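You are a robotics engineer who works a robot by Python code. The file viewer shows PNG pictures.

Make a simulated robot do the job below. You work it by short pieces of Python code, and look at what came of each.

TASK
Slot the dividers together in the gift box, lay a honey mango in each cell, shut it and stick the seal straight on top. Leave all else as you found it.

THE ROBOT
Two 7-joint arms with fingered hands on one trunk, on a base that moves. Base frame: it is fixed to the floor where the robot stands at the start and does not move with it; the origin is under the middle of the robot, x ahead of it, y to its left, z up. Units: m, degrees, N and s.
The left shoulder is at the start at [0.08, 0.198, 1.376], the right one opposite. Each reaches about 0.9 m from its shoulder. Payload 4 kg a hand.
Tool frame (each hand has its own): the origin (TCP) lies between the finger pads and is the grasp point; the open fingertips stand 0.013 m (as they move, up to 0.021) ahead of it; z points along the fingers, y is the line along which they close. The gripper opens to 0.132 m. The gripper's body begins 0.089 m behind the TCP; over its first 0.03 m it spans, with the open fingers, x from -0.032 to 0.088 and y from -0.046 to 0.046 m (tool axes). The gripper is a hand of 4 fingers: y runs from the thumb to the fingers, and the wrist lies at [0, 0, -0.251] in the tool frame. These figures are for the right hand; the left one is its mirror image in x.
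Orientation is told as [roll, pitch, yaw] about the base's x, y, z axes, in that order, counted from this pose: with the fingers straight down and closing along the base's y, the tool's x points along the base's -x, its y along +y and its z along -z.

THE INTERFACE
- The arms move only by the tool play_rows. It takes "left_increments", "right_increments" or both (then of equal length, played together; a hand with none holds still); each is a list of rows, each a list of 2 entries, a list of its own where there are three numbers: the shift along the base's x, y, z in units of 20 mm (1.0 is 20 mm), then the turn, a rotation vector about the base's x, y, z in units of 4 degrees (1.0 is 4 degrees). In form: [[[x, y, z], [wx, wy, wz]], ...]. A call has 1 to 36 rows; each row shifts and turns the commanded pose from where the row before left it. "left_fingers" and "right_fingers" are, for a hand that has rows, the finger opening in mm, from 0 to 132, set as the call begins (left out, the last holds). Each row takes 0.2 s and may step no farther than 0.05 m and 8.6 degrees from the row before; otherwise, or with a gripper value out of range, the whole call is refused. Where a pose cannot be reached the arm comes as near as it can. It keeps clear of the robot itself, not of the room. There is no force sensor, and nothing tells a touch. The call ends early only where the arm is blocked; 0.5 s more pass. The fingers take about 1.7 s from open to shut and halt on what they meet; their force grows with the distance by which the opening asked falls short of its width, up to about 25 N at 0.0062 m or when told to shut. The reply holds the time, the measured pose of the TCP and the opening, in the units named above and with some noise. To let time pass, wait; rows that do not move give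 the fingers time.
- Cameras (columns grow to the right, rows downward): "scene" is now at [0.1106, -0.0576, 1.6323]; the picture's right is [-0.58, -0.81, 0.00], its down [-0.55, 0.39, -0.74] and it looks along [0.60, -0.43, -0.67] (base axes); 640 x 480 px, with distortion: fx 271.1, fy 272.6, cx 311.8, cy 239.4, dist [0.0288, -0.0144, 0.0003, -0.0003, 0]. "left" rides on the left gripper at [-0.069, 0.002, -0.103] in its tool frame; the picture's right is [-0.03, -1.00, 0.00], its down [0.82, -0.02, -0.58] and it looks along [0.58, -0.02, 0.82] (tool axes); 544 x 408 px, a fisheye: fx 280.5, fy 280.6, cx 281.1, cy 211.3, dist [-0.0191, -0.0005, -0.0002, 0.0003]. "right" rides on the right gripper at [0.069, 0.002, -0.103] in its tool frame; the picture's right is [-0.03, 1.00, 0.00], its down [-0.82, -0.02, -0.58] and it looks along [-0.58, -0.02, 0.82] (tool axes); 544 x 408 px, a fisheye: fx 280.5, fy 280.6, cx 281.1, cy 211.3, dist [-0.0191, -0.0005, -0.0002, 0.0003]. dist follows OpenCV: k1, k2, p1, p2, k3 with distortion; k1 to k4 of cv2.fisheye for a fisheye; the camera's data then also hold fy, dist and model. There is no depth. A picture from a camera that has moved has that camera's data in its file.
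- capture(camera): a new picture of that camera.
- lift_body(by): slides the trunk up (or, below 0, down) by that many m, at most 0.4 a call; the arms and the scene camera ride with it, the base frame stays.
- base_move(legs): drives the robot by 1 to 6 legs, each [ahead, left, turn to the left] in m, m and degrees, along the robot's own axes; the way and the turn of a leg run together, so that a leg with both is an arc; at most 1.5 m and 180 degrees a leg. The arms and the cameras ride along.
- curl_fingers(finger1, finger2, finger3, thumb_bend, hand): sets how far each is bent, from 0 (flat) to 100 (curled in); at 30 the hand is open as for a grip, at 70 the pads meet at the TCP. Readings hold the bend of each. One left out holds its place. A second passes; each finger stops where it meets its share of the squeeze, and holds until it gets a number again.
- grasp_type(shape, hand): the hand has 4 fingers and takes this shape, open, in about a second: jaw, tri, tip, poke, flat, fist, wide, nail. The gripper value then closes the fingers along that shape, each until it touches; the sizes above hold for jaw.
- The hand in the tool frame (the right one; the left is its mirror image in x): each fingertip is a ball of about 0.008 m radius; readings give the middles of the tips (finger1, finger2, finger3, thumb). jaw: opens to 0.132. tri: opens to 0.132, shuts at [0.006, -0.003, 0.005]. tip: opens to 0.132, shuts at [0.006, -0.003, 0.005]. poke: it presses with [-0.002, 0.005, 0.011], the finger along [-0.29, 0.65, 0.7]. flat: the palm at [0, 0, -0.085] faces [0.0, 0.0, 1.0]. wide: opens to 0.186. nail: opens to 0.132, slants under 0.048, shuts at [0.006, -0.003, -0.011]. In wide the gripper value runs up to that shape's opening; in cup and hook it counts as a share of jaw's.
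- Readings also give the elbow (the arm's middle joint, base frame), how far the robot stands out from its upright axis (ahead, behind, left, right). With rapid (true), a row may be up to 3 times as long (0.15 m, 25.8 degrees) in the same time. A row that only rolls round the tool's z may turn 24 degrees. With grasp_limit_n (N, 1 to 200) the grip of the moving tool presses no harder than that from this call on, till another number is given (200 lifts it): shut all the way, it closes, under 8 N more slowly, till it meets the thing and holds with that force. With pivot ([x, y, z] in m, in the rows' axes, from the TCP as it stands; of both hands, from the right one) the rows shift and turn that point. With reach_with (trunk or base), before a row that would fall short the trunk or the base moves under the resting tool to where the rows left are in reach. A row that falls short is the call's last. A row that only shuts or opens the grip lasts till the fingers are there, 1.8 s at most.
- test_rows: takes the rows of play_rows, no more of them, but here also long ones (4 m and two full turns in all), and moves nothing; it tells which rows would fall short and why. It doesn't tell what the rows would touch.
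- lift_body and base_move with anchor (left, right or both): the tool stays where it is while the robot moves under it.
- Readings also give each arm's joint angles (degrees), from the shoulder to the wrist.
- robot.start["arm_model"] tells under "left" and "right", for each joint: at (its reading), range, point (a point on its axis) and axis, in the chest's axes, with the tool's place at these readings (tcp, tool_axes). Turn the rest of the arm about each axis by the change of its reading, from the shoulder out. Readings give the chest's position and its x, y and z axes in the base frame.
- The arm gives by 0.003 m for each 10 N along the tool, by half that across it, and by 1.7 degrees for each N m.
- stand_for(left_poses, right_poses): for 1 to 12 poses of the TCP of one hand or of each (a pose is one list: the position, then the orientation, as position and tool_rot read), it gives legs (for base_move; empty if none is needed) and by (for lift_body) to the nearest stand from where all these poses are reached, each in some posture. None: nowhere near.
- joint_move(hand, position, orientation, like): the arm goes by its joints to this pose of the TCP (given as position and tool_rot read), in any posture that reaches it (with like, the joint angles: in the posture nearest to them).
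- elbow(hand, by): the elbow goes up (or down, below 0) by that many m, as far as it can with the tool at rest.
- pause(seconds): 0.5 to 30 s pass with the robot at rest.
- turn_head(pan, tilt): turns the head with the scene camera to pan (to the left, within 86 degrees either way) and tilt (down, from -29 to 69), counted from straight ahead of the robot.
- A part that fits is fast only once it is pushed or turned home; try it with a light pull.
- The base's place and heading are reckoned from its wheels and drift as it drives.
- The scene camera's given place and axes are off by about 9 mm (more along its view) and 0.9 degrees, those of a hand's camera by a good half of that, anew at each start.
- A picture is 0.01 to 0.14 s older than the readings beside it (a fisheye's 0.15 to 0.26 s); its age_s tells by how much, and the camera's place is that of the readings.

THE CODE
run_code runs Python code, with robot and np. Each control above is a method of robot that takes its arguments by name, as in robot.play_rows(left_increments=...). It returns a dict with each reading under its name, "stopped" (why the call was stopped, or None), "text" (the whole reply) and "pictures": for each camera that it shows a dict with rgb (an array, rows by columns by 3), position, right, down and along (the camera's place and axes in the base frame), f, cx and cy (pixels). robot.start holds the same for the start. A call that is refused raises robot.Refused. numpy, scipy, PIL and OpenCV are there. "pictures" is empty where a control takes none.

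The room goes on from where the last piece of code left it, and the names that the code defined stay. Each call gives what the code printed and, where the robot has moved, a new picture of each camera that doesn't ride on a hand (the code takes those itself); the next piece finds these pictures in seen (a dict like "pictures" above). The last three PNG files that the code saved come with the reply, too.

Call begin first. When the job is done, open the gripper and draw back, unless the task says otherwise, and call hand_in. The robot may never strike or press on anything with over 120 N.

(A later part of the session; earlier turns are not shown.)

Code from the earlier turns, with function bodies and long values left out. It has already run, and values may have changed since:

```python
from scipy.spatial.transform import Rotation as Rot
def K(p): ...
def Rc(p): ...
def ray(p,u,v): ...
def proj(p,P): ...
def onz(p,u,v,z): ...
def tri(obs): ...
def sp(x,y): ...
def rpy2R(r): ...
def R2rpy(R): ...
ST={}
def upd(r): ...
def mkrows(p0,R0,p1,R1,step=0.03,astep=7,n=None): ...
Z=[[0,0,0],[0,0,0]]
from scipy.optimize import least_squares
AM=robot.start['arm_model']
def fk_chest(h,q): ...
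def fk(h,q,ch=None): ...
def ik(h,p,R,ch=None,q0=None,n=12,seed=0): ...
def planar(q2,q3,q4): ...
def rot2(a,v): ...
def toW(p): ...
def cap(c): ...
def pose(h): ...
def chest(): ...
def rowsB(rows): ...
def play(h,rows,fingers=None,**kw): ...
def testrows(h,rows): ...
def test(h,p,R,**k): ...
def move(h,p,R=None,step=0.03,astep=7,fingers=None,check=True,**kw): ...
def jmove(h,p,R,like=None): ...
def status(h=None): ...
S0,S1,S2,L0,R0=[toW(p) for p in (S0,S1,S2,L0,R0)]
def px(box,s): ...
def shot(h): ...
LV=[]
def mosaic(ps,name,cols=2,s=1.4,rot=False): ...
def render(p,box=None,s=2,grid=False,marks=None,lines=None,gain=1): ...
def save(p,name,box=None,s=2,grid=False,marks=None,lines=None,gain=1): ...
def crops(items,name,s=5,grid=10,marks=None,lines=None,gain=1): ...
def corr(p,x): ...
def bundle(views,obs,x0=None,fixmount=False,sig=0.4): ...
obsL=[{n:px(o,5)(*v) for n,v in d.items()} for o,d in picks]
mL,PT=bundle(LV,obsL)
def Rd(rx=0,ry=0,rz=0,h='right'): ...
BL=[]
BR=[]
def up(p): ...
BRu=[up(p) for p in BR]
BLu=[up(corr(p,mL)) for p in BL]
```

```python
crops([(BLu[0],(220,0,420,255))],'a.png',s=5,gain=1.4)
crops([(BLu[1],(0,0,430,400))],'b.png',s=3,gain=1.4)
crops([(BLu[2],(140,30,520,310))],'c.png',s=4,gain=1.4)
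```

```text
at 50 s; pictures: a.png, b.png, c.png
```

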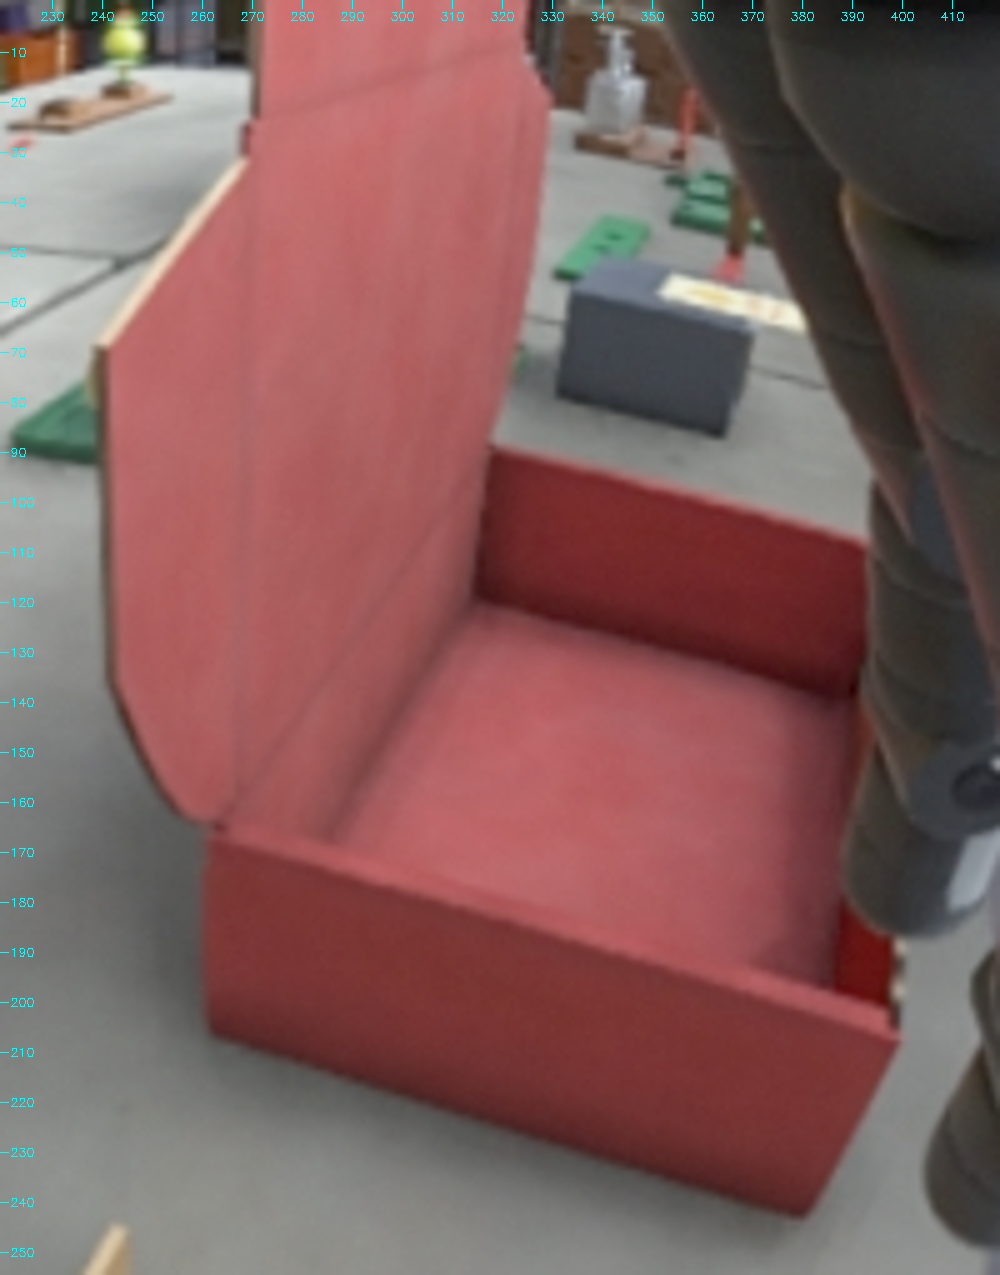

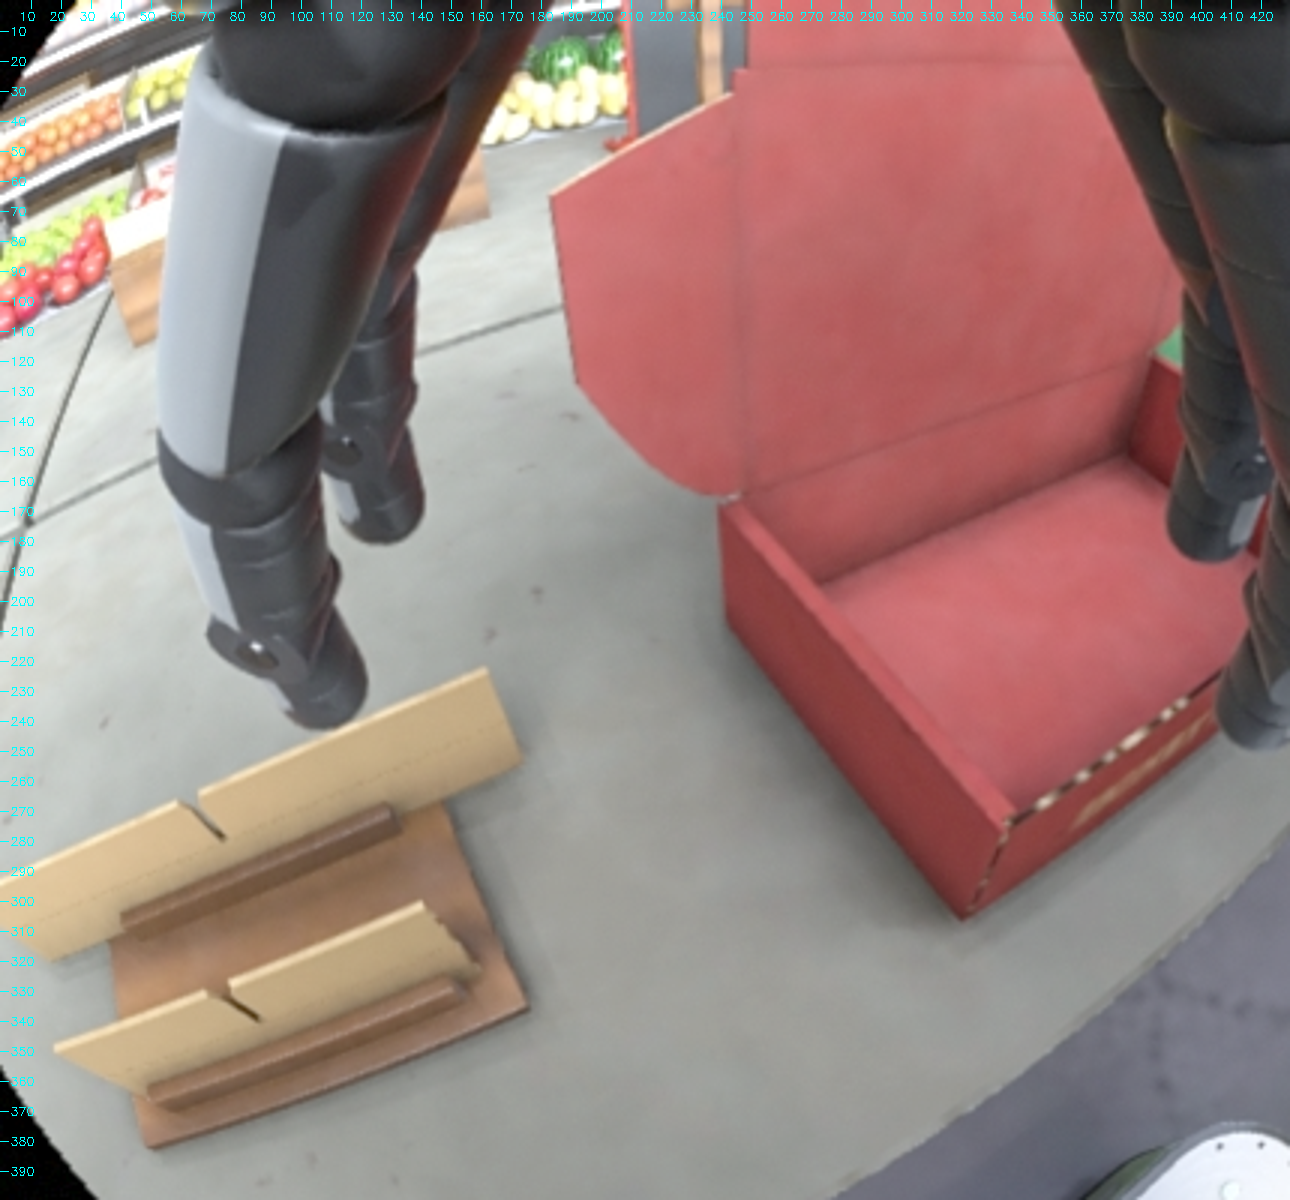

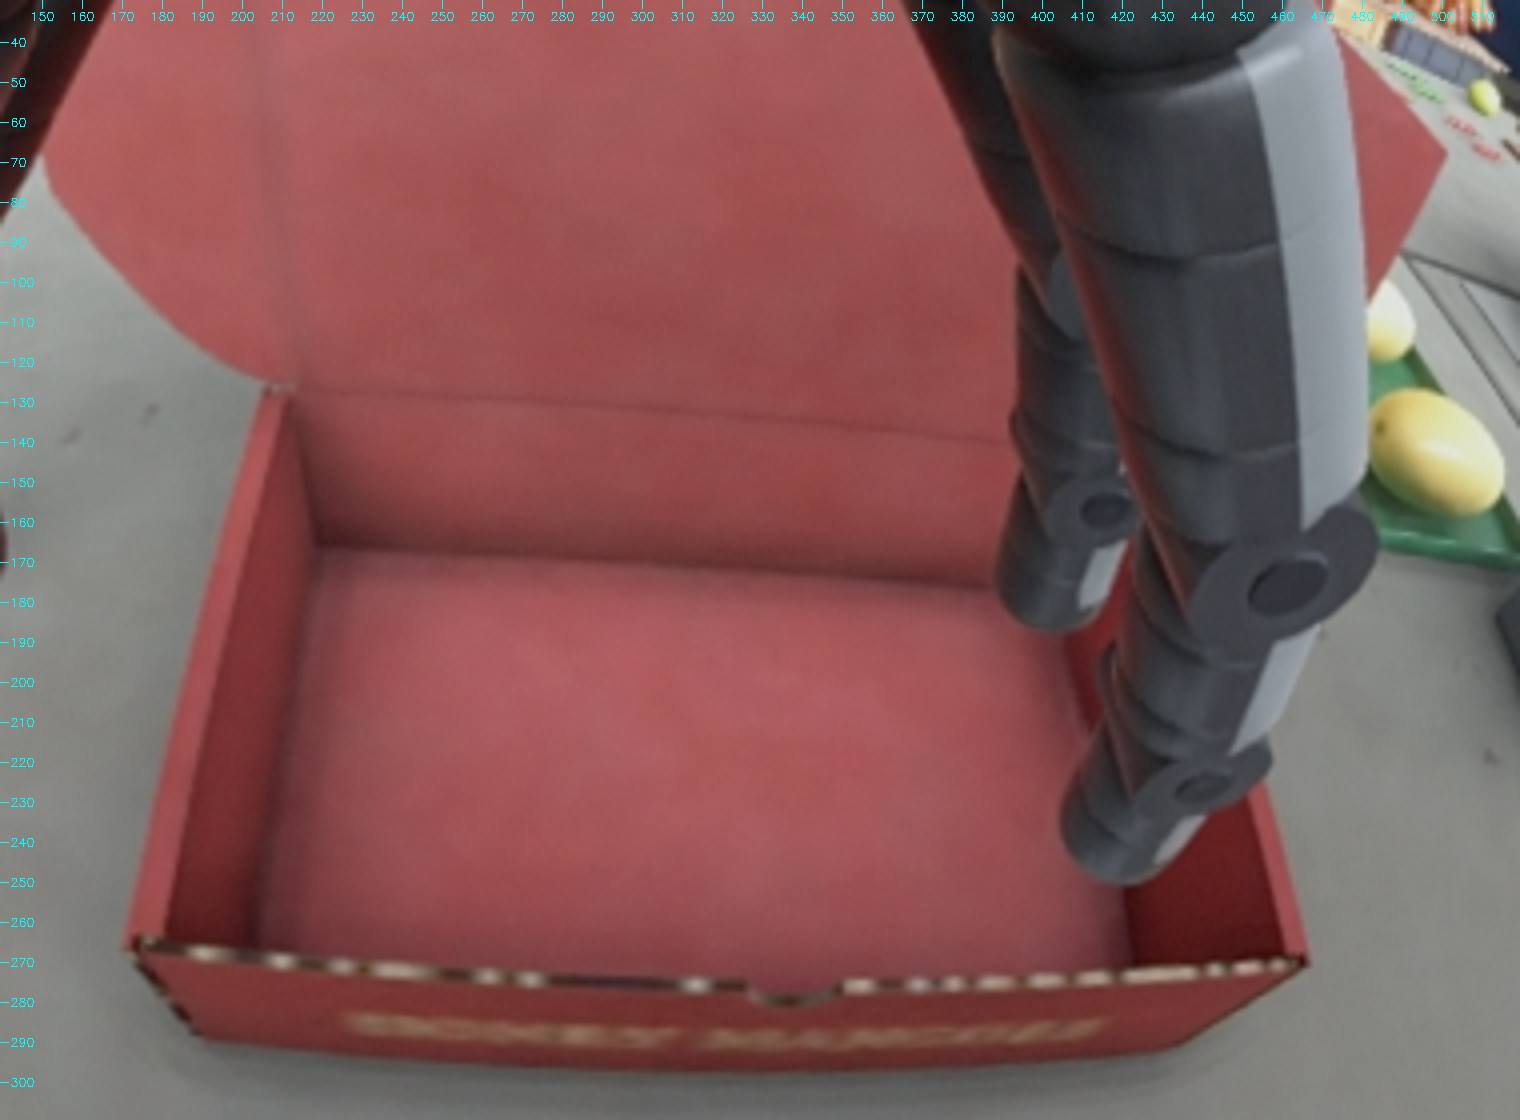

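```python
def P_(o,s,**d): return {n:px(o,s)(*v) for n,v in d.items()}
def bundle2(data,sig=0.45,verbose=True):
    # data: list of (cam, view(up, raw), obs)
    cams=sorted({d[0] for d in data});obs=[d[2] for d in data]
    names=sorted({n for o in obs for n in o});names=[n for n in names if sum(n in o for o in obs)>1]
    X0=np.array([tri([(v,*o[n]) for c,v,o in data if n in o])[0] for n in names])
    nv=len(data);nc=6*len(cams)
    def f(x,det=False):
        X=x[nc+6*nv:].reshape(-1,3);r=[]
        for j,c in enumerate(cams):
            k=2 if c=='scene' else 1
            r+=[x[6*j:6*j+3]/0.004/k,x[6*j+3:6*j+6]/np.radians(0.4)/k]
        for i,(c,v,o) in enumerate(data):
            j=cams.index(c);d=x[nc+6*i:nc+6+6*i];r+=[d[:3]/0.0007,d[3:]/np.radians(0.12)]
            vv=corr(corr(v,x[6*j:6*j+6]),d);idx=[j for j,n in enumerate(names) if n in o]
            e=proj(vv,X[idx])-np.array([o[names[j]] for j in idx])
            if det:
                for j,ee in zip(idx,e):
                    if np.linalg.norm(ee)>1.2: print('  outlier',i,names[j],ee)
            r.append((e/sig).ravel())
        return np.concatenate(r)
    s=least_squares(f,np.r_[np.zeros(nc+6*nv),X0.ravel()],loss='soft_l1',x_scale='jac')
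    f(s.x,True)
    sd=np.sqrt(np.diag(np.linalg.inv(s.jac.T@s.jac)))
    print('rms',np.sqrt(np.mean(s.fun**2)))
    for j,c in enumerate(cams): print(c,s.x[6*j:6*j+3],np.degrees(s.x[6*j+3:6*j+6]),'sd',sd[6*j:6*j+3],np.degrees(sd[6*j+3:6*j+6]))
    return {c:s.x[6*j:6*j+6] for j,c in enumerate(cams)},dict(zip(names,s.x[nc+6*nv:].reshape(-1,3)))
DATA=[('left',up(v),{n:(543-u,407-w) for n,(u,w) in o.items()}) for v,o in zip(LV,obsL)]
DATA+=[('right',up(BR[0]),P_((110,20),5,tFR=(103,899),bFR=(195,1085),bBR=(777,890),tBR=(778,697),iBL=(496,487),fR1=(892,210),fR2=(882,535),fR0=(748,42),lL=(298,186))),
('right',up(BR[1]),P_((100,10),4,tFR=(373,1040),bFR=(427,1166),bBR=(766,790),tBR=(781,630),iBL=(245,541),fR1=(1012,218),fR2=(973,468),fR0=(776,80))),
('right',up(BR[2]),P_((70,160),4,tFL=(46,512),tFR=(1302,539),bFL=(168,643),bFR=(1198,673),iBL=(333,225),iBR=(1072,224),tBR=(1134,68),nL=(583,568),nR=(685,572),itFR=(1262,530),itFL=(80,507))),
('right',up(BR[3]),P_((70,135),4,tFL=(8,768),iBL=(266,193),iBR=(1170,194),nL=(617,860),nR=(737,866),itFL=(38,762),itFR=(1368,792))),
('left',up(BL[0]),P_((220,0),5,tFL=(901,1040),bFL=(805,1219),bBL=(210,1031),tBL=(208,838),iBR=(476,601),fL1=(107,349),fL2=(116,680),fL0=(248,160),lidL=(248,124),fR1=(551,100),lR=(120,1228))),
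('left',up(BL[1]),P_((0,0),3,tFL=(1000,828),bFL=(963,921),bBL=(727,627),tBL=(719,508),iBR=(1128,454),fL1=(552,196),fL2=(578,382),fL0=(734,94),lidL=(735,71),lR=(486,670),lbR=(523,760),sR=(422,905),sL=(55,1047),bR=(529,1006),bL=(147,1146))),
('left',up(BL[2]),P_((140,30),4,tFL=(122,950),tFR=(1310,965),bFL=(197,1037),bFR=(1172,1046),iBL=(316,546),tBL=(261,396),nL=(747,987),nR=(843,986),fR1=(1448,153),fL2=(52,192),itFL=(163,938),itFR=(1286,955))),
('scene',S2,P_((120,120),3,tFL=(459,496),tFR=(738,496),bFL=(468,524),bFR=(728,524),fL1=(407,277),fR1=(789,277),lL=(156,380),lR=(378,380),sL=(178,441),sR=(323,441),iBL=(486,390),iBR=(708,390)))]
MOUNT,PT=bundle2(DATA)
for k,v in PT.items(): print(k,v)
```

```text
outlier 1 ss [-0.0556 -1.6708]
  outlier 4 lbL [1.2233 0.0171]
  outlier 10 tFL [0.6572 1.2284]
rms 0.7215276672282043
left [-0.0012  0.0052  0.0013] [-0.1211  0.2426 -0.1463] sd [0.0012 0.0014 0.0015] [0.1478 0.1636 0.1339]
right [-0.0027  0.0059  0.0063] [0.2684 0.3061 0.3222] sd [0.0014 0.0017 0.0017] [0.1722 0.1957 0.1751]
scene [ 0.0002  0.0064 -0.0273] [-0.5404 -0.3971  1.2604] sd [0.0047 0.0066 0.0037] [0.4186 0.2986 0.2041]
bBL [0.8256 0.1236 0.8214]
bBR [ 0.8164 -0.173   0.8224]
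bFL [0.6475 0.1289 0.8223]
bFR [ 0.6387 -0.1642  0.8194]
bL [0.7085 0.461  0.8248]
bR [0.7028 0.2812 0.8247]
fL0 [0.8249 0.1115 1.0622]
fL1 [0.8267 0.1748 1.0393]
fL2 [0.827  0.1746 0.9712]
fR0 [ 0.8164 -0.161   1.0614]
fR1 [ 0.814  -0.2236  1.0392]
fR2 [ 0.8145 -0.224   0.9704]
iBL [0.8234 0.1139 0.8241]
iBR [ 0.8133 -0.1613  0.8242]
itFL [0.6502 0.1207 0.8942]
itFR [ 0.6408 -0.1554  0.8953]
lL [0.8093 0.4982 0.8864]
lR [0.8008 0.2381 0.8867]
lbL [0.8076 0.4976 0.8283]
lbR [0.8001 0.2385 0.8272]
lidL [0.8254 0.1107 1.0699]
ls [0.804  0.3679 0.8582]
nL [ 0.6433 -0.0068  0.8937]
nR [ 0.6423 -0.0287  0.8943]
sL [0.7276 0.4505 0.8865]
sR [0.7225 0.2908 0.8867]
ss [0.7231 0.3705 0.8598]
tBL [0.8265 0.1236 0.8928]
tBR [ 0.817  -0.1725  0.8931]
tFL [0.6471 0.1298 0.8946]
tFR [ 0.6375 -0.1653  0.8937]
at 50 s; pictures: none, as the robot has not moved
```

```python
move('right',[0.56,-0.36,1.05],Rd())
dR=Rot.from_euler('z',1.9,degrees=True).as_matrix()
PT0={k:dR@v for k,v in PT.items()}
TH=-18.9;RW=Rot.from_euler('z',TH,degrees=True).as_matrix()
for k,v in PT0.items(): print(k,v)
r=upd(robot.base_move(legs=[[0,0,-1.7],[0.09,0,0]]))
print(ST['robot x, y, heading'],chest()[0],ST['stands out']);status()
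def shot(h,wait=True):
    if wait: robot.pause(seconds=0.5)
    r=upd(robot.capture(camera=h));p=toW(r['pictures'][h])
    if h!='scene': p=up(p)
    raw=p;p=corr(p,MOUNT[h]);p['raw']=raw;p['cam']=h
    if h!='scene': p['tcp']=pose(h)
    return p
```

```text
bBL [0.821  0.1509 0.8214]
bBR [ 0.8217 -0.1458  0.8224]
bFL [0.6428 0.1503 0.8223]
bFR [ 0.6438 -0.1429  0.8194]
bL [0.6928 0.4842 0.8248]
bR [0.693  0.3043 0.8247]
fL0 [0.8208 0.1388 1.0622]
fL1 [0.8204 0.2021 1.0393]
fL2 [0.8208 0.2019 0.9712]
fR0 [ 0.8213 -0.1338  1.0614]
fR1 [ 0.821  -0.1965  1.0392]
fR2 [ 0.8215 -0.1969  0.9704]
iBL [0.8192 0.1412 0.8241]
iBR [ 0.8182 -0.1343  0.8242]
itFL [0.6458 0.1422 0.8942]
itFR [ 0.6456 -0.134   0.8953]
lL [0.7924 0.5247 0.8864]
lR [0.7924 0.2645 0.8867]
lbL [0.7906 0.5241 0.8283]
lbR [0.7917 0.2649 0.8272]
lidL [0.8212 0.138  1.0699]
ls [0.7914 0.3944 0.8582]
nL [0.6432 0.0145 0.8937]
nR [ 0.6429 -0.0074  0.8943]
sL [0.7123 0.4743 0.8865]
sR [0.7124 0.3146 0.8867]
ss [0.7104 0.3943 0.8598]
tBL [0.822  0.1509 0.8928]
tBR [ 0.8223 -0.1453  0.8931]
tFL [0.6425 0.1512 0.8946]
tFR [ 0.6426 -0.1441  0.8937]
[0.2617, -0.0836, -19.0] [0.2789 0.0049 1.4275] [0.488, 0.275, 0.448, 0.442]
left [0.7136 0.3692 1.0399] [  0.2   0.  179.9] w 0.1318 q [25.4, -21.1, 76.5, 58.1, 118.7, 149.7, 3.2] t 55.4
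right [ 0.6577 -0.3544  1.0493] [-0.1  0.3 -0.1] w 0.132 q [27.9, -37.3, 86.5, 64.9, 117.1, 151.0, -0.7] t 55.4
at 55 s; pictures: scene
```

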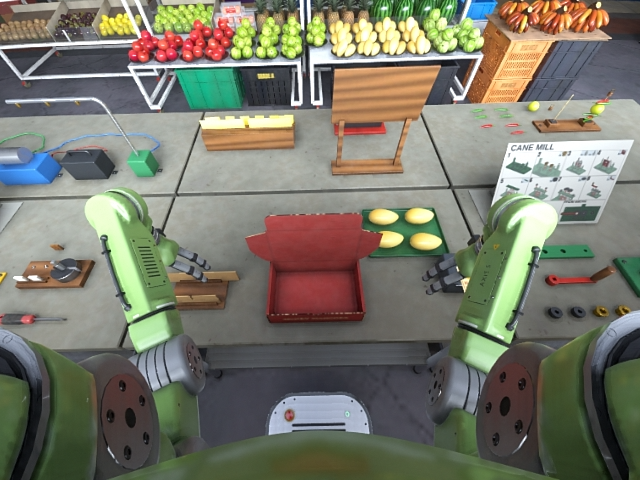

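```python
def chain(h,wps,start=None):
    p0,R0=start or pose(h);rows=[]
    for p,R in wps:
        rows+=mkrows(p0,R0,p,R,step=0.12,astep=25);p0,R0=np.array(p),R
    return rows
RLp=Rd(0,0,-90,'left')
def rx(a): return Rot.from_euler('x',a,degrees=True).as_matrix()
def ry(a): return Rot.from_euler('y',a,degrees=True).as_matrix()
def rz(a): return Rot.from_euler('z',a,degrees=True).as_matrix()
for yaw in(-90,90):
    RL=Rd(0,0,yaw,'left')
    print('L',yaw,testrows('left',chain('left',[([0.712,0.394,0.96],RL),([0.712,0.394,0.876],RL),([0.712,0.394,1.0],RL),([0.66,0.2,1.1],rx(-45)@RL),([0.66,0.02,1.15],rx(-90)@RL)])))
    RR=Rd(0,0,yaw)
    print('R',yaw,testrows('right',chain('right',[([0.66,-0.3,1.05],RR),([0.66,-0.2,1.1],rx(45)@RR),([0.66,-0.02,1.15],rx(90)@RR),([0.66,-0.2,1.1],rx(45)@RR),([0.72,-0.1,1.0],Rd()),([0.732,0,0.876],Rd())])))
v=shot('left');w=shot('right')
save(v,'l.png',None,2,20,marks=np.array(list(PT0.values())));save(w,'r.png',None,2,20,marks=np.array(list(PT0.values())))
```

```text
L -90 left hand would fall short: row 9, 10, 11 (row 9: joint 3, 6 at its end (1 is at the shoulder); short by 0.081 m and 16.0 degrees; another posture of the arm reaches the last pose; with reach_with the robot looks for a place from which the rows are in reach)
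R -90 right hand would fall short: row 5, 6, 7, 8, 9, 10, 11, 12 (row 5: the arm would meet the robot's body; short by 0.032 m and 14.0 degrees; another posture of the arm reaches the last pose; with reach_with the robot looks for a place from which the rows are in reach)
L 90 left hand would fall short: row 9, 10, 11 (row 9: joint 3, 6 at its end (1 is at the shoulder); short by 0.081 m and 16.0 degrees; another posture of the arm reaches the last pose; with reach_with the robot looks for a place from which the rows are in reach)
R 90 right hand would fall short: row 5, 6, 7, 8, 9, 10, 11, 12 (row 5: the arm would meet the robot's body; short by 0.029 m and 12.0 degrees; another posture of the arm reaches the last pose; with reach_with the robot looks for a place from which the rows are in reach)
at 56 s; pictures: scene, l.png, r.png
```

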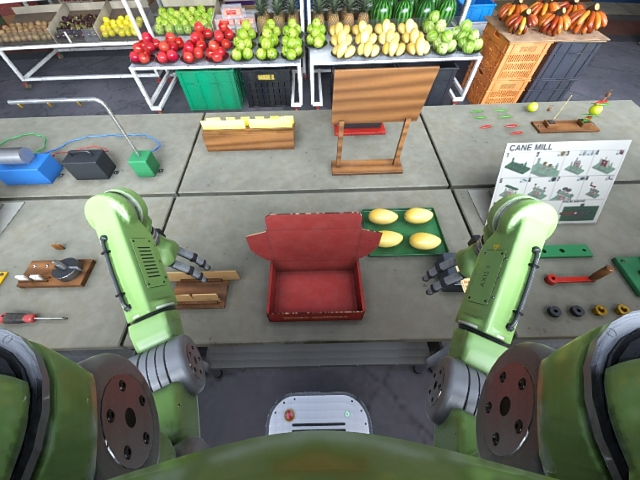

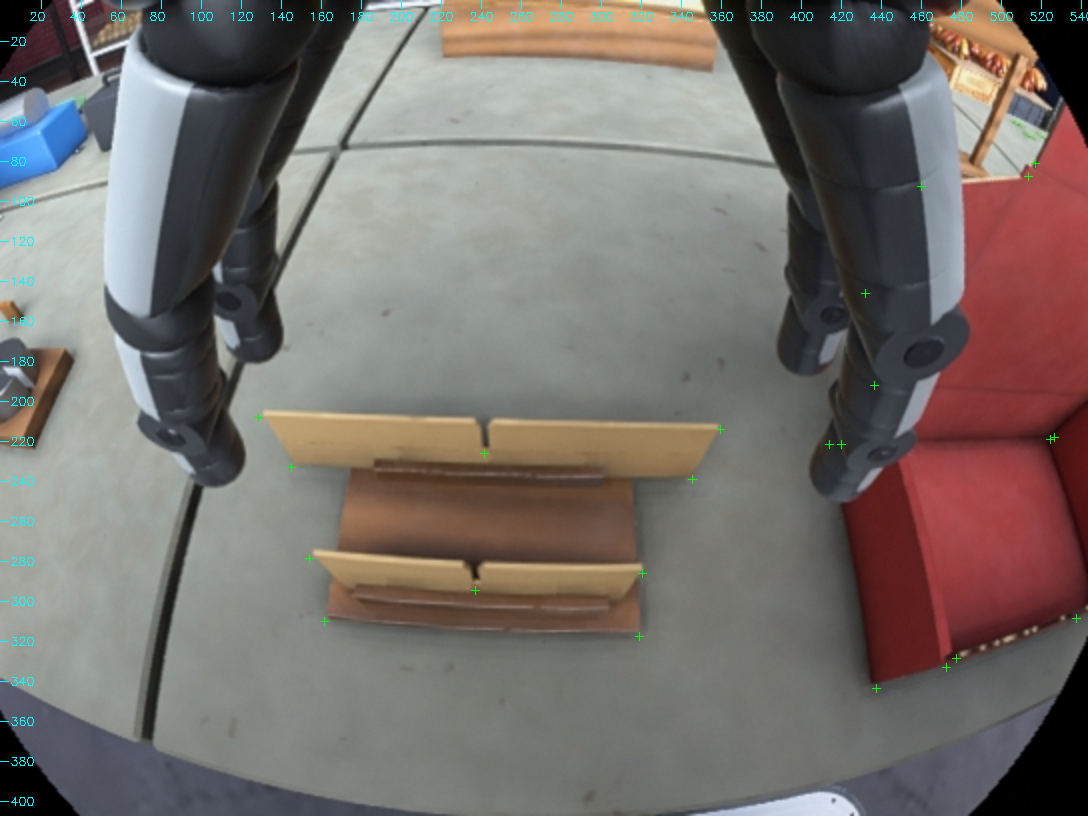

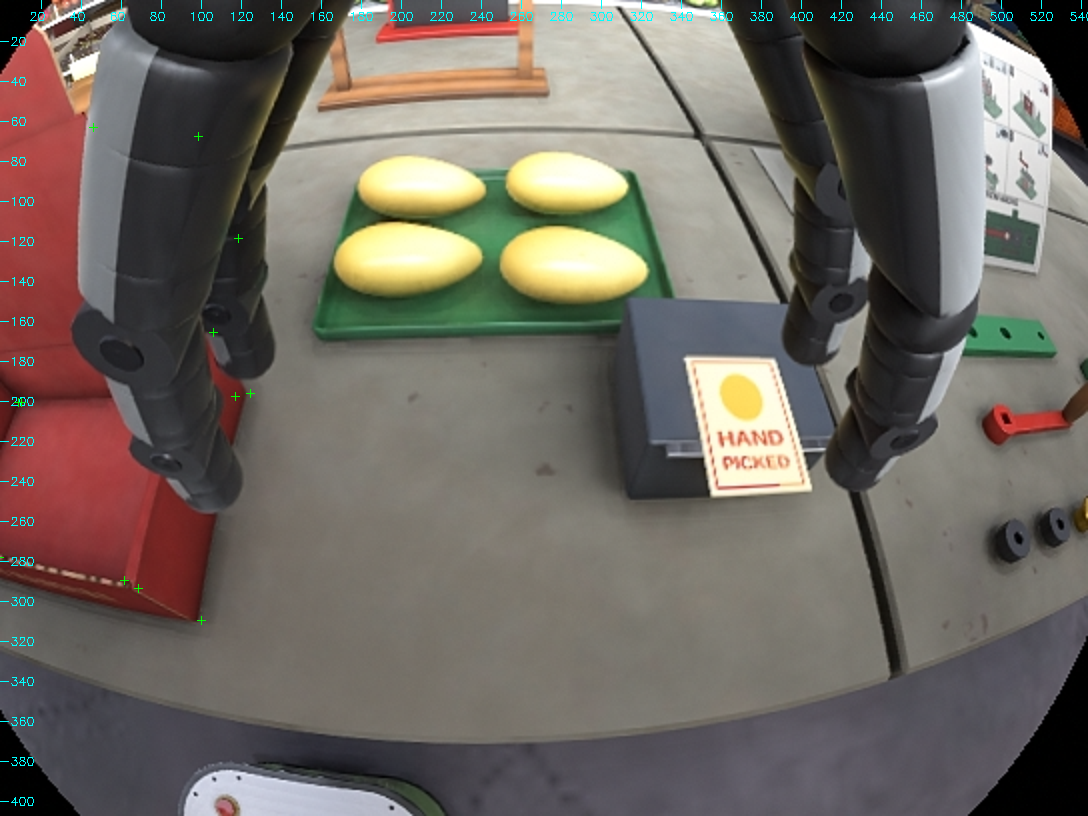

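```python
for i in range(6):
    r=upd(robot.pause(seconds=0.5))
    p=toW(robot.capture(camera='left')['pictures']['left'])
    print(pose('left')[0],R2rpy(pose('left')[1]).round(2),p['position'],pose('right')[0],chest()[0],ST['robot x, y, heading'],ST['trunk travel left (down, up)'],fk('left',ST['left_joint angles'])[0])
```

```text
[0.7097 0.3692 1.04  ] [  0.2   0.  180. ] [0.6389 0.3691 1.1431] [ 0.6559 -0.3553  1.0486] [0.2734 0.0048 1.4275] [0.2581, -0.0896, -19.1] [-0.836, 0.004] [0.7071 0.3702 1.0416]
[0.7099 0.3692 1.0398] [  0.2   0.  180. ] [0.6392 0.3691 1.1429] [ 0.6562 -0.3553  1.0485] [0.2736 0.0048 1.4275] [0.2581, -0.0896, -19.1] [-0.836, 0.004] [0.7078 0.3705 1.0422]
[0.7096 0.3693 1.0399] [  0.2   0.  180. ] [0.6389 0.3691 1.143 ] [ 0.6559 -0.3553  1.0486] [0.2733 0.0048 1.4275] [0.2581, -0.0896, -19.1] [-0.836, 0.004] [0.7076 0.3705 1.0423]
[0.7096 0.3693 1.04  ] [  0.2   0.  180. ] [0.6389 0.3691 1.143 ] [ 0.6559 -0.3553  1.0486] [0.2733 0.0048 1.4275] [0.2581, -0.0896, -19.1] [-0.836, 0.004] [0.7076 0.3705 1.0423]
[0.7097 0.3693 1.0399] [  0.2   0.  180. ] [0.639  0.3692 1.143 ] [ 0.6559 -0.3553  1.0486] [0.2734 0.0048 1.4275] [0.2581, -0.0896, -19.1] [-0.836, 0.004] [0.7077 0.3705 1.0422]
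[0.7096 0.3693 1.0399] [  0.2   0.  180. ] [0.639  0.3692 1.143 ] [ 0.6559 -0.3553  1.0486] [0.2734 0.0048 1.4275] [0.2581, -0.0896, -19.1] [-0.836, 0.004] [0.7077 0.3705 1.0422]
at 59 s; pictures: scene
```

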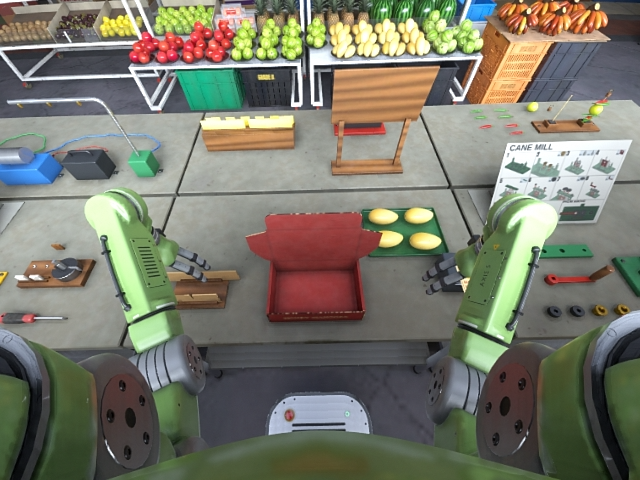

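```python
def jac_fk(h,q,ch):
    m=AM[h];R=np.eye(3);t=np.zeros(3);pts=[];ax=[]
    for i in range(7):
        a=np.array(m['axis'][i]);a=a/np.linalg.norm(a);p=np.array(m['point'][i])
        pts.append(R@p+t);ax.append(R@a)
        th=np.radians(q[i]-m['at'][i]);Kx=np.array([[0,-a[2],a[1]],[a[2],0,-a[0]],[-a[1],a[0],0]])
        Ri=np.eye(3)+np.sin(th)*Kx+(1-np.cos(th))*Kx@Kx
        t=R@(p-Ri@p)+t;R=R@Ri
    c,C=ch;P=C@(R@np.array(m['tcp'])+t)+c;RR=C@R@np.array(m['tool_axes']).T
    pts=np.array(pts)@C.T+c;ax=np.array(ax)@C.T
    return P,RR,np.vstack([np.cross(ax,P-pts).T,ax.T]),pts
def iktrack(h,q,p,R,ch=None,it=40):
    ch=ch or chest();lo,hi=np.array(AM[h]['range']).T;q=np.array(q,float)
    for k in range(it):
        P,RR,J,pts=jac_fk(h,q,ch)
        e=np.r_[p-P,0.3*Rot.from_matrix(R@RR.T).as_rotvec()];J=J*np.r_[1,1,1,.3,.3,.3][:,None]
        Ji=J.T@np.linalg.inv(J@J.T+1e-4*np.eye(6))
        g=np.exp(-(q-lo)/10)-np.exp(-(hi-q)/10)
        dq=np.degrees(Ji@e)+(np.eye(7)-Ji@J)@g*8*(k<it-5)
        dq*=min(1,10/np.abs(dq).max());q=np.clip(q+dq,lo,hi)
    return q,np.linalg.norm(e),np.min(np.minimum(q-lo,hi-q))
def simpath(h,wps,q=None,start=None,ch=None,show=True):
    q=np.array(ST[h+'_joint angles']) if q is None else q
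    p0,R0=start or pose(h);worst=99;we=0
    for p,R in wps:
        p=np.array(p,float);rv=Rot.from_matrix(R@R0.T).as_rotvec();n=int(max(1,np.linalg.norm(p-p0)/0.06,np.linalg.norm(rv)/0.25))
        wm=99;ee=0
        for i in range(1,n+1):
            q,e,mg=iktrack(h,q,p0+(p-p0)*i/n,Rot.from_rotvec(rv*i/n).as_matrix()@R0,ch,it=15);wm=min(wm,mg);ee=max(ee,e)
        if show: print('  ',p,q.round(0),'err %.4f marg %.0f'%(ee,wm))
        worst=min(worst,wm);we=max(we,ee);p0,R0=p,R
    return q,we,worst
for x in(0.62,0.70):
  for z in (0.98,1.05,1.15):
    RL=Rd(0,0,-90,'left')
    print(x,z,simpath('left',[([0.712,0.394,0.96],RL),([x,0.25,1.0],rx(-30)@RL),([x,0.02,z],rx(-90)@RL)],show=False),simpath('right',[([x,-0.25,1.0],rx(30)@Rd(0,0,90)),([x,-0.02,z],rx(90)@Rd(0,0,90))],show=False))
```

```text
0.62 0.98 (array([ 24.3559, -10.1182,   1.5639,  89.7786, 164.    , 150.563 , -71.8638]), np.float64(0.2620438975277236), np.float64(0.0)) (array([ 25.0189,  -9.9732,   3.4373,  86.6006, 164.    , 152.9284, -75.1416]), np.float64(0.24467173958301683), np.float64(0.0))
0.62 1.05 (array([ 25.4084, -15.3993,   6.4017, 102.5572, 164.    , 154.9289, -62.1672]), np.float64(0.27258854018742246), np.float64(0.0)) (array([ 25.9673, -15.4243,   8.5039,  99.3502, 164.    , 157.565 , -65.6422]), np.float64(0.25447061392719295), np.float64(0.0))
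0.62 1.15 (array([ 27.3726, -21.0264,  18.2786, 113.4051, 164.    , 159.6512, -47.7041]), np.float64(0.29848405010590284), np.float64(0.0)) (array([ 27.2307, -24.9244,  27.463 , 105.5542, 164.    , 162.5096, -52.9208]), np.float64(0.2737327007325448), np.float64(0.0))
0.7 0.98 (array([ 21.6535,   4.7819,  -3.218 ,  82.0661, 164.    , 144.0565, -63.8903]), np.float64(0.30833854077847095), np.float64(0.0)) (array([ 22.2965,   5.9955,  -3.5432,  79.9005, 164.    , 145.9531, -66.7186]), np.float64(0.2947508283745503), np.float64(0.0))
0.7 1.05 (array([ 22.789 ,   0.7856,  -1.072 ,  97.1633, 164.    , 147.7504, -52.6641]), np.float64(0.3224706125215081), np.float64(0.0)) (array([ 23.4035,   1.3328,  -0.2627,  94.5951, 164.    , 149.8624, -55.5769]), np.float64(0.3087589554635748), np.float64(0.0))
0.7 1.15 (array([ 25.2169,  -1.6607,   4.8366, 111.8312, 164.    , 151.0836, -35.8505]), np.float64(0.35695436840267347), np.float64(0.0)) (array([ 25.7757,  -1.7535,   6.7843, 108.6705, 164.    , 153.3269, -38.909 ]), np.float64(0.34345424477693187), np.float64(0.0))
at 59 s; pictures: none, as the robot has not moved
```

```python
for yaw in(-90,90):
  RL=Rd(0,0,yaw,'left');p0=np.array([0.712,0.394,1.0])
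  sols=[s for s in ik('left',p0,RL,n=14) if s[0][5]<0]
  print('L',yaw,[s[0].round(0) for s in sols[:1]])
  if sols:
    simpath('left',[([0.712,0.394,0.876],RL),([0.712,0.394,1.0],RL),([.66,0.25,1.05],rx(-30)@RL),([.66,0.02,1.12],rx(-90)@RL),([.66,0.25,1.05],rx(-30)@RL),([0.792,0.46,0.876],RL),([0.735,0.08,1.0],RL),([0.735,0.08,0.876],rx(-20)@RL)],q=sols[0][0],start=(p0,RL))
  RR=Rd(0,0,yaw);p0=np.array([0.66,-0.35,1.0])
  sols=[s for s in ik('right',p0,RR,n=14) if s[0][5]<0]
  print('R',yaw,[s[0].round(0) for s in sols[:1]])
  if sols:
    simpath('right',[([.66,-0.25,1.05],rx(30)@RR),([.66,-0.02,1.12],rx(90)@RR),([.66,-0.25,1.05],rx(30)@RR),([0.72,-0.1,1.0],Rd()),([0.732,0,0.876],Rd())],q=sols[0][0],start=(p0,RR))
```

```text
L -90 [array([  28.,  -18.,   72.,   53.,   51., -136., -157.])]
   [0.712 0.394 0.876] [  28.   -6.   38.   63.   39. -117. -169.] err 0.0000 marg 3
   [0.712 0.394 1.   ] [  28.  -12.   58.   66.   58. -146. -149.] err 0.0000 marg 12
   [0.66 0.25 1.05] [  29.  -40.   93.   51.   99. -159. -129.] err 0.0000 marg 2
   [0.66 0.02 1.12] [  13.  -36.   64.   62.  136. -128. -135.] err 0.0000 marg 2
   [0.66 0.25 1.05] [  29.  -39.   92.   52.  100. -160. -128.] err 0.0000 marg 2
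   [0.792 0.46  0.876] [  30.   27.    8.   54.   35. -110. -172.] err 0.0150 marg 0
   [0.735 0.08  1.   ] [ -18.  -12.   56.   69.   60. -148. -102.] err 0.0000 marg 10
   [0.735 0.08  0.876] [  -5.   -7.   30.   72.   57. -114. -135.] err 0.0000 marg 34
R -90 [array([  27.,  -27.,   63.,   77.,   61., -149.,   34.])]
   [ 0.66 -0.25  1.05] [  31.  -38.   94.   48.   99. -160.   50.] err 0.0000 marg 1
   [ 0.66 -0.02  1.12] [  14.  -36.   66.   58.  138. -132.   46.] err 0.0000 marg 0
   [ 0.66 -0.25  1.05] [  31.  -38.   93.   48.  100. -160.   50.] err 0.0000 marg 1
   [ 0.72 -0.1   1.  ] [ -14.  -21.   65.   67.   58. -145.  -19.] err 0.0000 marg 4
   [0.732 0.    0.876] [ -27.   -2.   38.   58.   38. -115.  -25.] err 0.0000 marg 34
L 90 [array([  28.,  -10.,   53.,   70.,   61., -149.,   33.])]
   [0.712 0.394 0.876] [  28.   -2.   29.   71.   41. -120.   13.] err 0.0000 marg 29
   [0.712 0.394 1.   ] [  28.  -11.   55.   68.   60. -148.   32.] err 0.0000 marg 16
   [0.66 0.25 1.05] [  29.  -40.   93.   51.   99. -159.   51.] err 0.0000 marg 2
   [0.66 0.02 1.12] [  13.  -36.   64.   61.  136. -128.   45.] err 0.0000 marg 2
   [0.66 0.25 1.05] [  29.  -39.   93.   52.  100. -160.   52.] err 0.0000 marg 2
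   [0.792 0.46  0.876] [  30.   22.   21.   44.   34. -106.    3.] err 0.0000 marg 11
   [0.735 0.08  1.   ] [ -18.  -16.   66.   60.   55. -141.   73.] err 0.0000 marg 23
   [0.735 0.08  0.876] [  -5.  -12.   41.   64.   56. -110.   42.] err 0.0000 marg 39
R 90 [array([  27.,  -34.,   77.,   65.,   53., -138., -154.])]
   [ 0.66 -0.25  1.05] [  31.  -38.   94.   48.   99. -160. -130.] err 0.0000 marg 1
   [ 0.66 -0.02  1.12] [  14.  -36.   66.   59.  138. -132. -133.] err 0.0000 marg 0
   [ 0.66 -0.25  1.05] [  31.  -38.   93.   49.  100. -160. -129.] err 0.0000 marg 1
   [ 0.72 -0.1   1.  ] [ -14.  -24.   72.   60.   53. -139.  -23.] err 0.0000 marg 11
   [0.732 0.    0.876] [ -27.   -5.   45.   52.   37. -112.  -27.] err 0.0000 marg 37
at 59 s; pictures: none, as the robot has not moved
```

```python
play('left',[Z],fingers=40);play('right',[Z],fingers=40)
RL=Rd(0,0,90,'left');p0=np.array([0.72,0.42,1.04])
q,e,mg=iktrack('left',[28,-10,53,70,61,-149,33],p0,RL);print(q,e,mg)
# preview of a straight joint path
qa=np.array(ST['left_joint angles'])
for s in np.linspace(0,1,7): print(fk('left',qa+(q-qa)*s)[0])
r=jmove('left',p0,RL,like=q);status()
```

```text
[  30.5162  -11.0693   71.181    51.9888   58.9776 -146.6245   28.6253] 1.3967461905438133e-13 17.375464308995504
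[0.7077 0.3705 1.0422]
[0.7298 0.5691 1.1293]
[0.8107 0.6181 1.3029]
[0.9162 0.5087 1.3893]
[0.9647 0.3667 1.3032]
[0.8909 0.3283 1.1288]
[0.72 0.42 1.04]
left [0.7199 0.4208 1.0395] [ -0.1   0.  -89.9] w 0.0401 q [30.9, -10.4, 67.8, 55.4, 60.3, -148.1, 29.7] t 71.0
right [ 0.6558 -0.3551  1.0487] [-0.2  0.  -0.2] w 0.0398 q [27.9, -36.6, 84.6, 65.6, 118.1, 149.9, 0.3] t 71.0
at 71 s; pictures: scene
```

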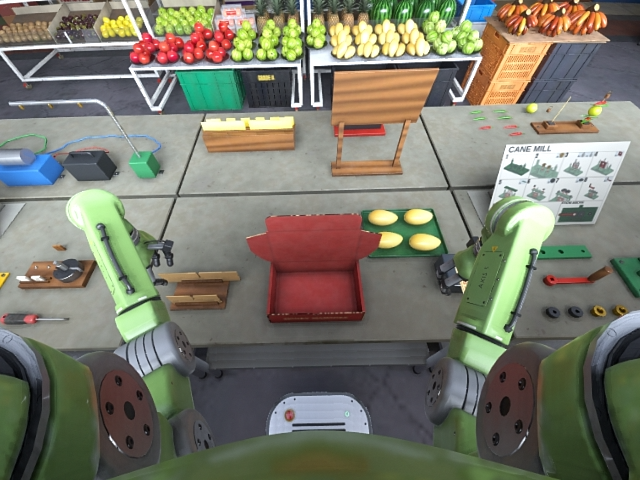

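```python
RR=Rd(0,0,-90);p0=np.array([0.68,-0.36,1.04])
q,e,mg=iktrack('right',[27,-27,63,77,61,-149,34],p0,RR);print(q,e,mg)
r=jmove('right',p0,RR,like=q);status()
move('left',[0.713,0.394,0.93],RL)
v=shot('left');status('left');print(ST['left_fingertips'])
save(v,'l.png',None,2.5,20,marks=np.array(list(PT0.values())),gain=1.3)
```

```text
[  27.1155  -27.5675   77.6932   62.9128   61.0339 -148.9658   33.7648] 5.224986806686796e-13 15.034162207520495
Traceback (most recent call last):
  File "code26", line 4, in <module>
    r=jmove('right',p0,RR,like=q);status()
  File "code9", line 35, in jmove
    return upd(robot.joint_move(**a))
               ~~~~~~~~~~~~~~~~^^^^^
Refused: it found no way there; nothing moved
at 71 s; pictures: scene
```

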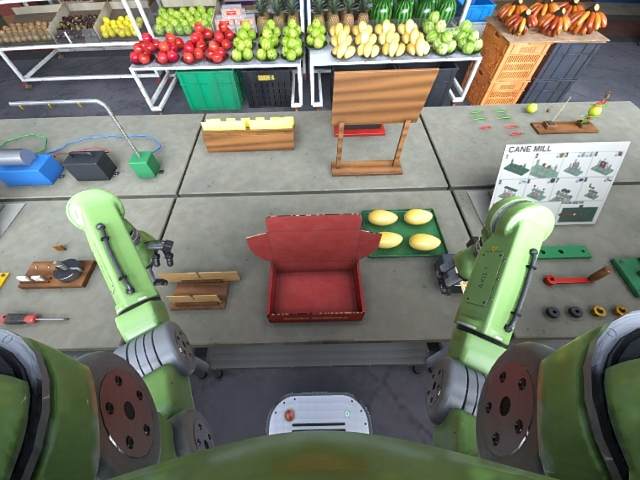

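```python
move('right',[0.71,-0.37,1.04],Rd())
RR=Rd(0,0,-90);p0=np.array([0.73,-0.42,1.04])
q,e,mg=iktrack('right',[30,-10,68,55,60,-148,30],p0,RR);print(q,e,mg)
try:
    r=jmove('right',p0,RR,like=q)
except robot.Refused as ex: print(ex)
status()
```

```text
[  31.1149   -7.1386   68.1385   49.5584   56.5772 -143.3685   25.2968] 6.179922193465065e-14 20.631488881247577
left [0.72   0.4205 1.0421] [ -0.2  -0.2 -89.6] w 0.0401 q [31.0, -12.8, 78.7, 47.6, 61.7, -149.8, 31.1] t 78.9
right [ 0.7307 -0.4196  1.0425] [  0.1   0.2 -89.8] w 0.0398 q [31.2, -10.2, 81.9, 38.8, 56.5, -143.0, 24.8] t 78.9
at 79 s; pictures: scene
```

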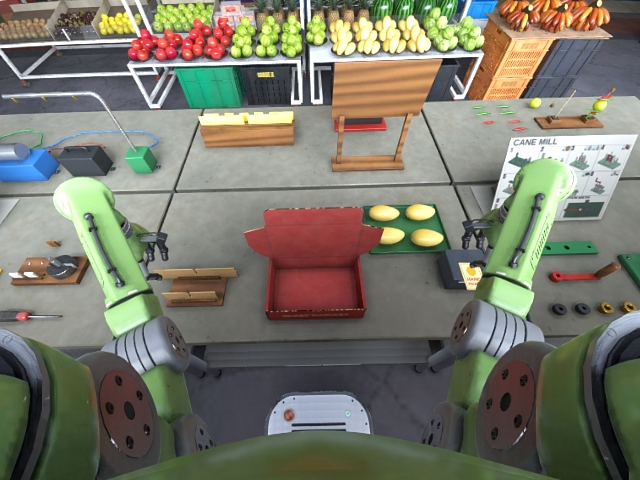

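```python
print(chest()[0],ST['trunk travel left (down, up)'])
move('left',[0.713,0.394,0.93],RL)
v=shot('left');status('left');print(ST['left_fingertips'])
def tips(h):
    p,R=pose(h);return np.array(ST[h+'_fingertips'])@R.T+p
save(v,'l.png',None,2.5,20,marks=np.vstack([np.array(list(PT0.values())),tips('left')]),gain=1.3)
```

```text
[0.2746 0.0046 1.4046] [-0.842, -0.003]
left [0.7111 0.394  0.9276] [  0.1   0.5 -90.3] w 0.0401 q [28.2, -15.2, 59.4, 58.3, 45.4, -127.9, 17.2] t 80.3
[[-0.0179, 0.0274, 0.0051], [0.018, 0.0276, 0.0055], [0.0178, -0.0283, 0.0047], [-0.0175, -0.0281, 0.0054]]
at 81 s; pictures: scene, l.png
```

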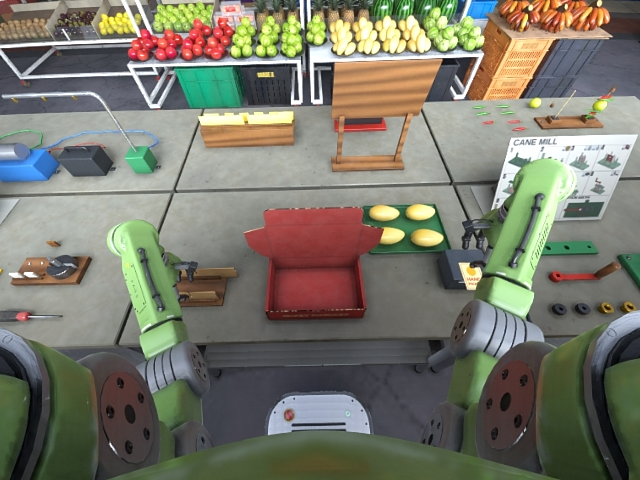

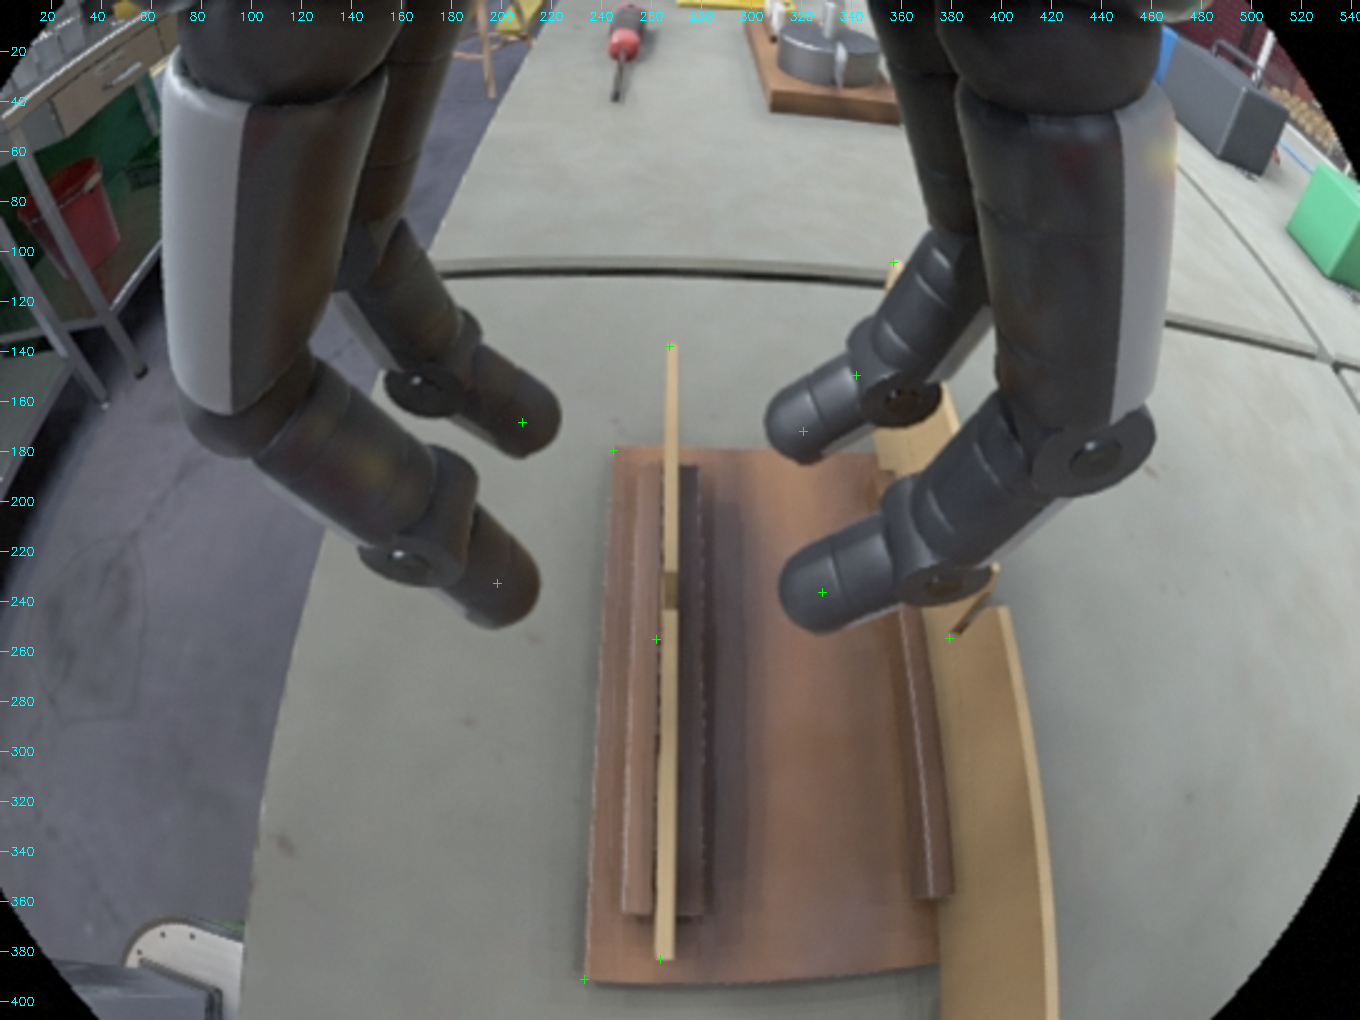

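```python
def rel(h,d,rv=(0,0,0),step=0.01,astep=4,fingers=None,**kw):
    d=np.array(d,float);rv=np.array(rv,float);n=int(max(1,np.ceil(np.linalg.norm(d)/step),np.ceil(np.linalg.norm(rv)/astep)))
    return play(h,[[d/n/0.02,rv/n/4]]*n,fingers,**kw)
for i in range(4):
    rel('left',[0,0,-0.01]);v=shot('left');p,R=v['tcp']
    print(p,R2rpy(R).round(2),v['raw']['position'],v['raw']['along'],R.T@(v['raw']['position']-p))
save(v,'l.png',None,2.5,20,marks=np.vstack([np.array(list(PT0.values())),tips('left')]),gain=1.3)
```

```text
[0.7127 0.3942 0.9172] [  0.1   0.5 -90.3] [0.7121 0.3245 1.0214] [-0.009   0.5821 -0.8131] [-0.0689 -0.0001 -0.1048]
[0.7128 0.3937 0.9076] [  0.1   0.3 -90.4] [0.7125 0.3243 1.0105] [-0.0103  0.5827 -0.8126] [-0.0689  0.0003 -0.1033]
[0.7132 0.3941 0.8987] [  0.1   0.3 -90.2] [0.7129 0.3253 1.0022] [-0.0109  0.5823 -0.8129] [-0.0683  0.0001 -0.1039]
[0.713  0.3941 0.889 ] [  0.1   0.3 -90.3] [0.713  0.3241 0.9917] [-0.0088  0.5835 -0.8121] [-0.0694  0.0005 -0.1031]
at 85 s; pictures: scene, l.png
```

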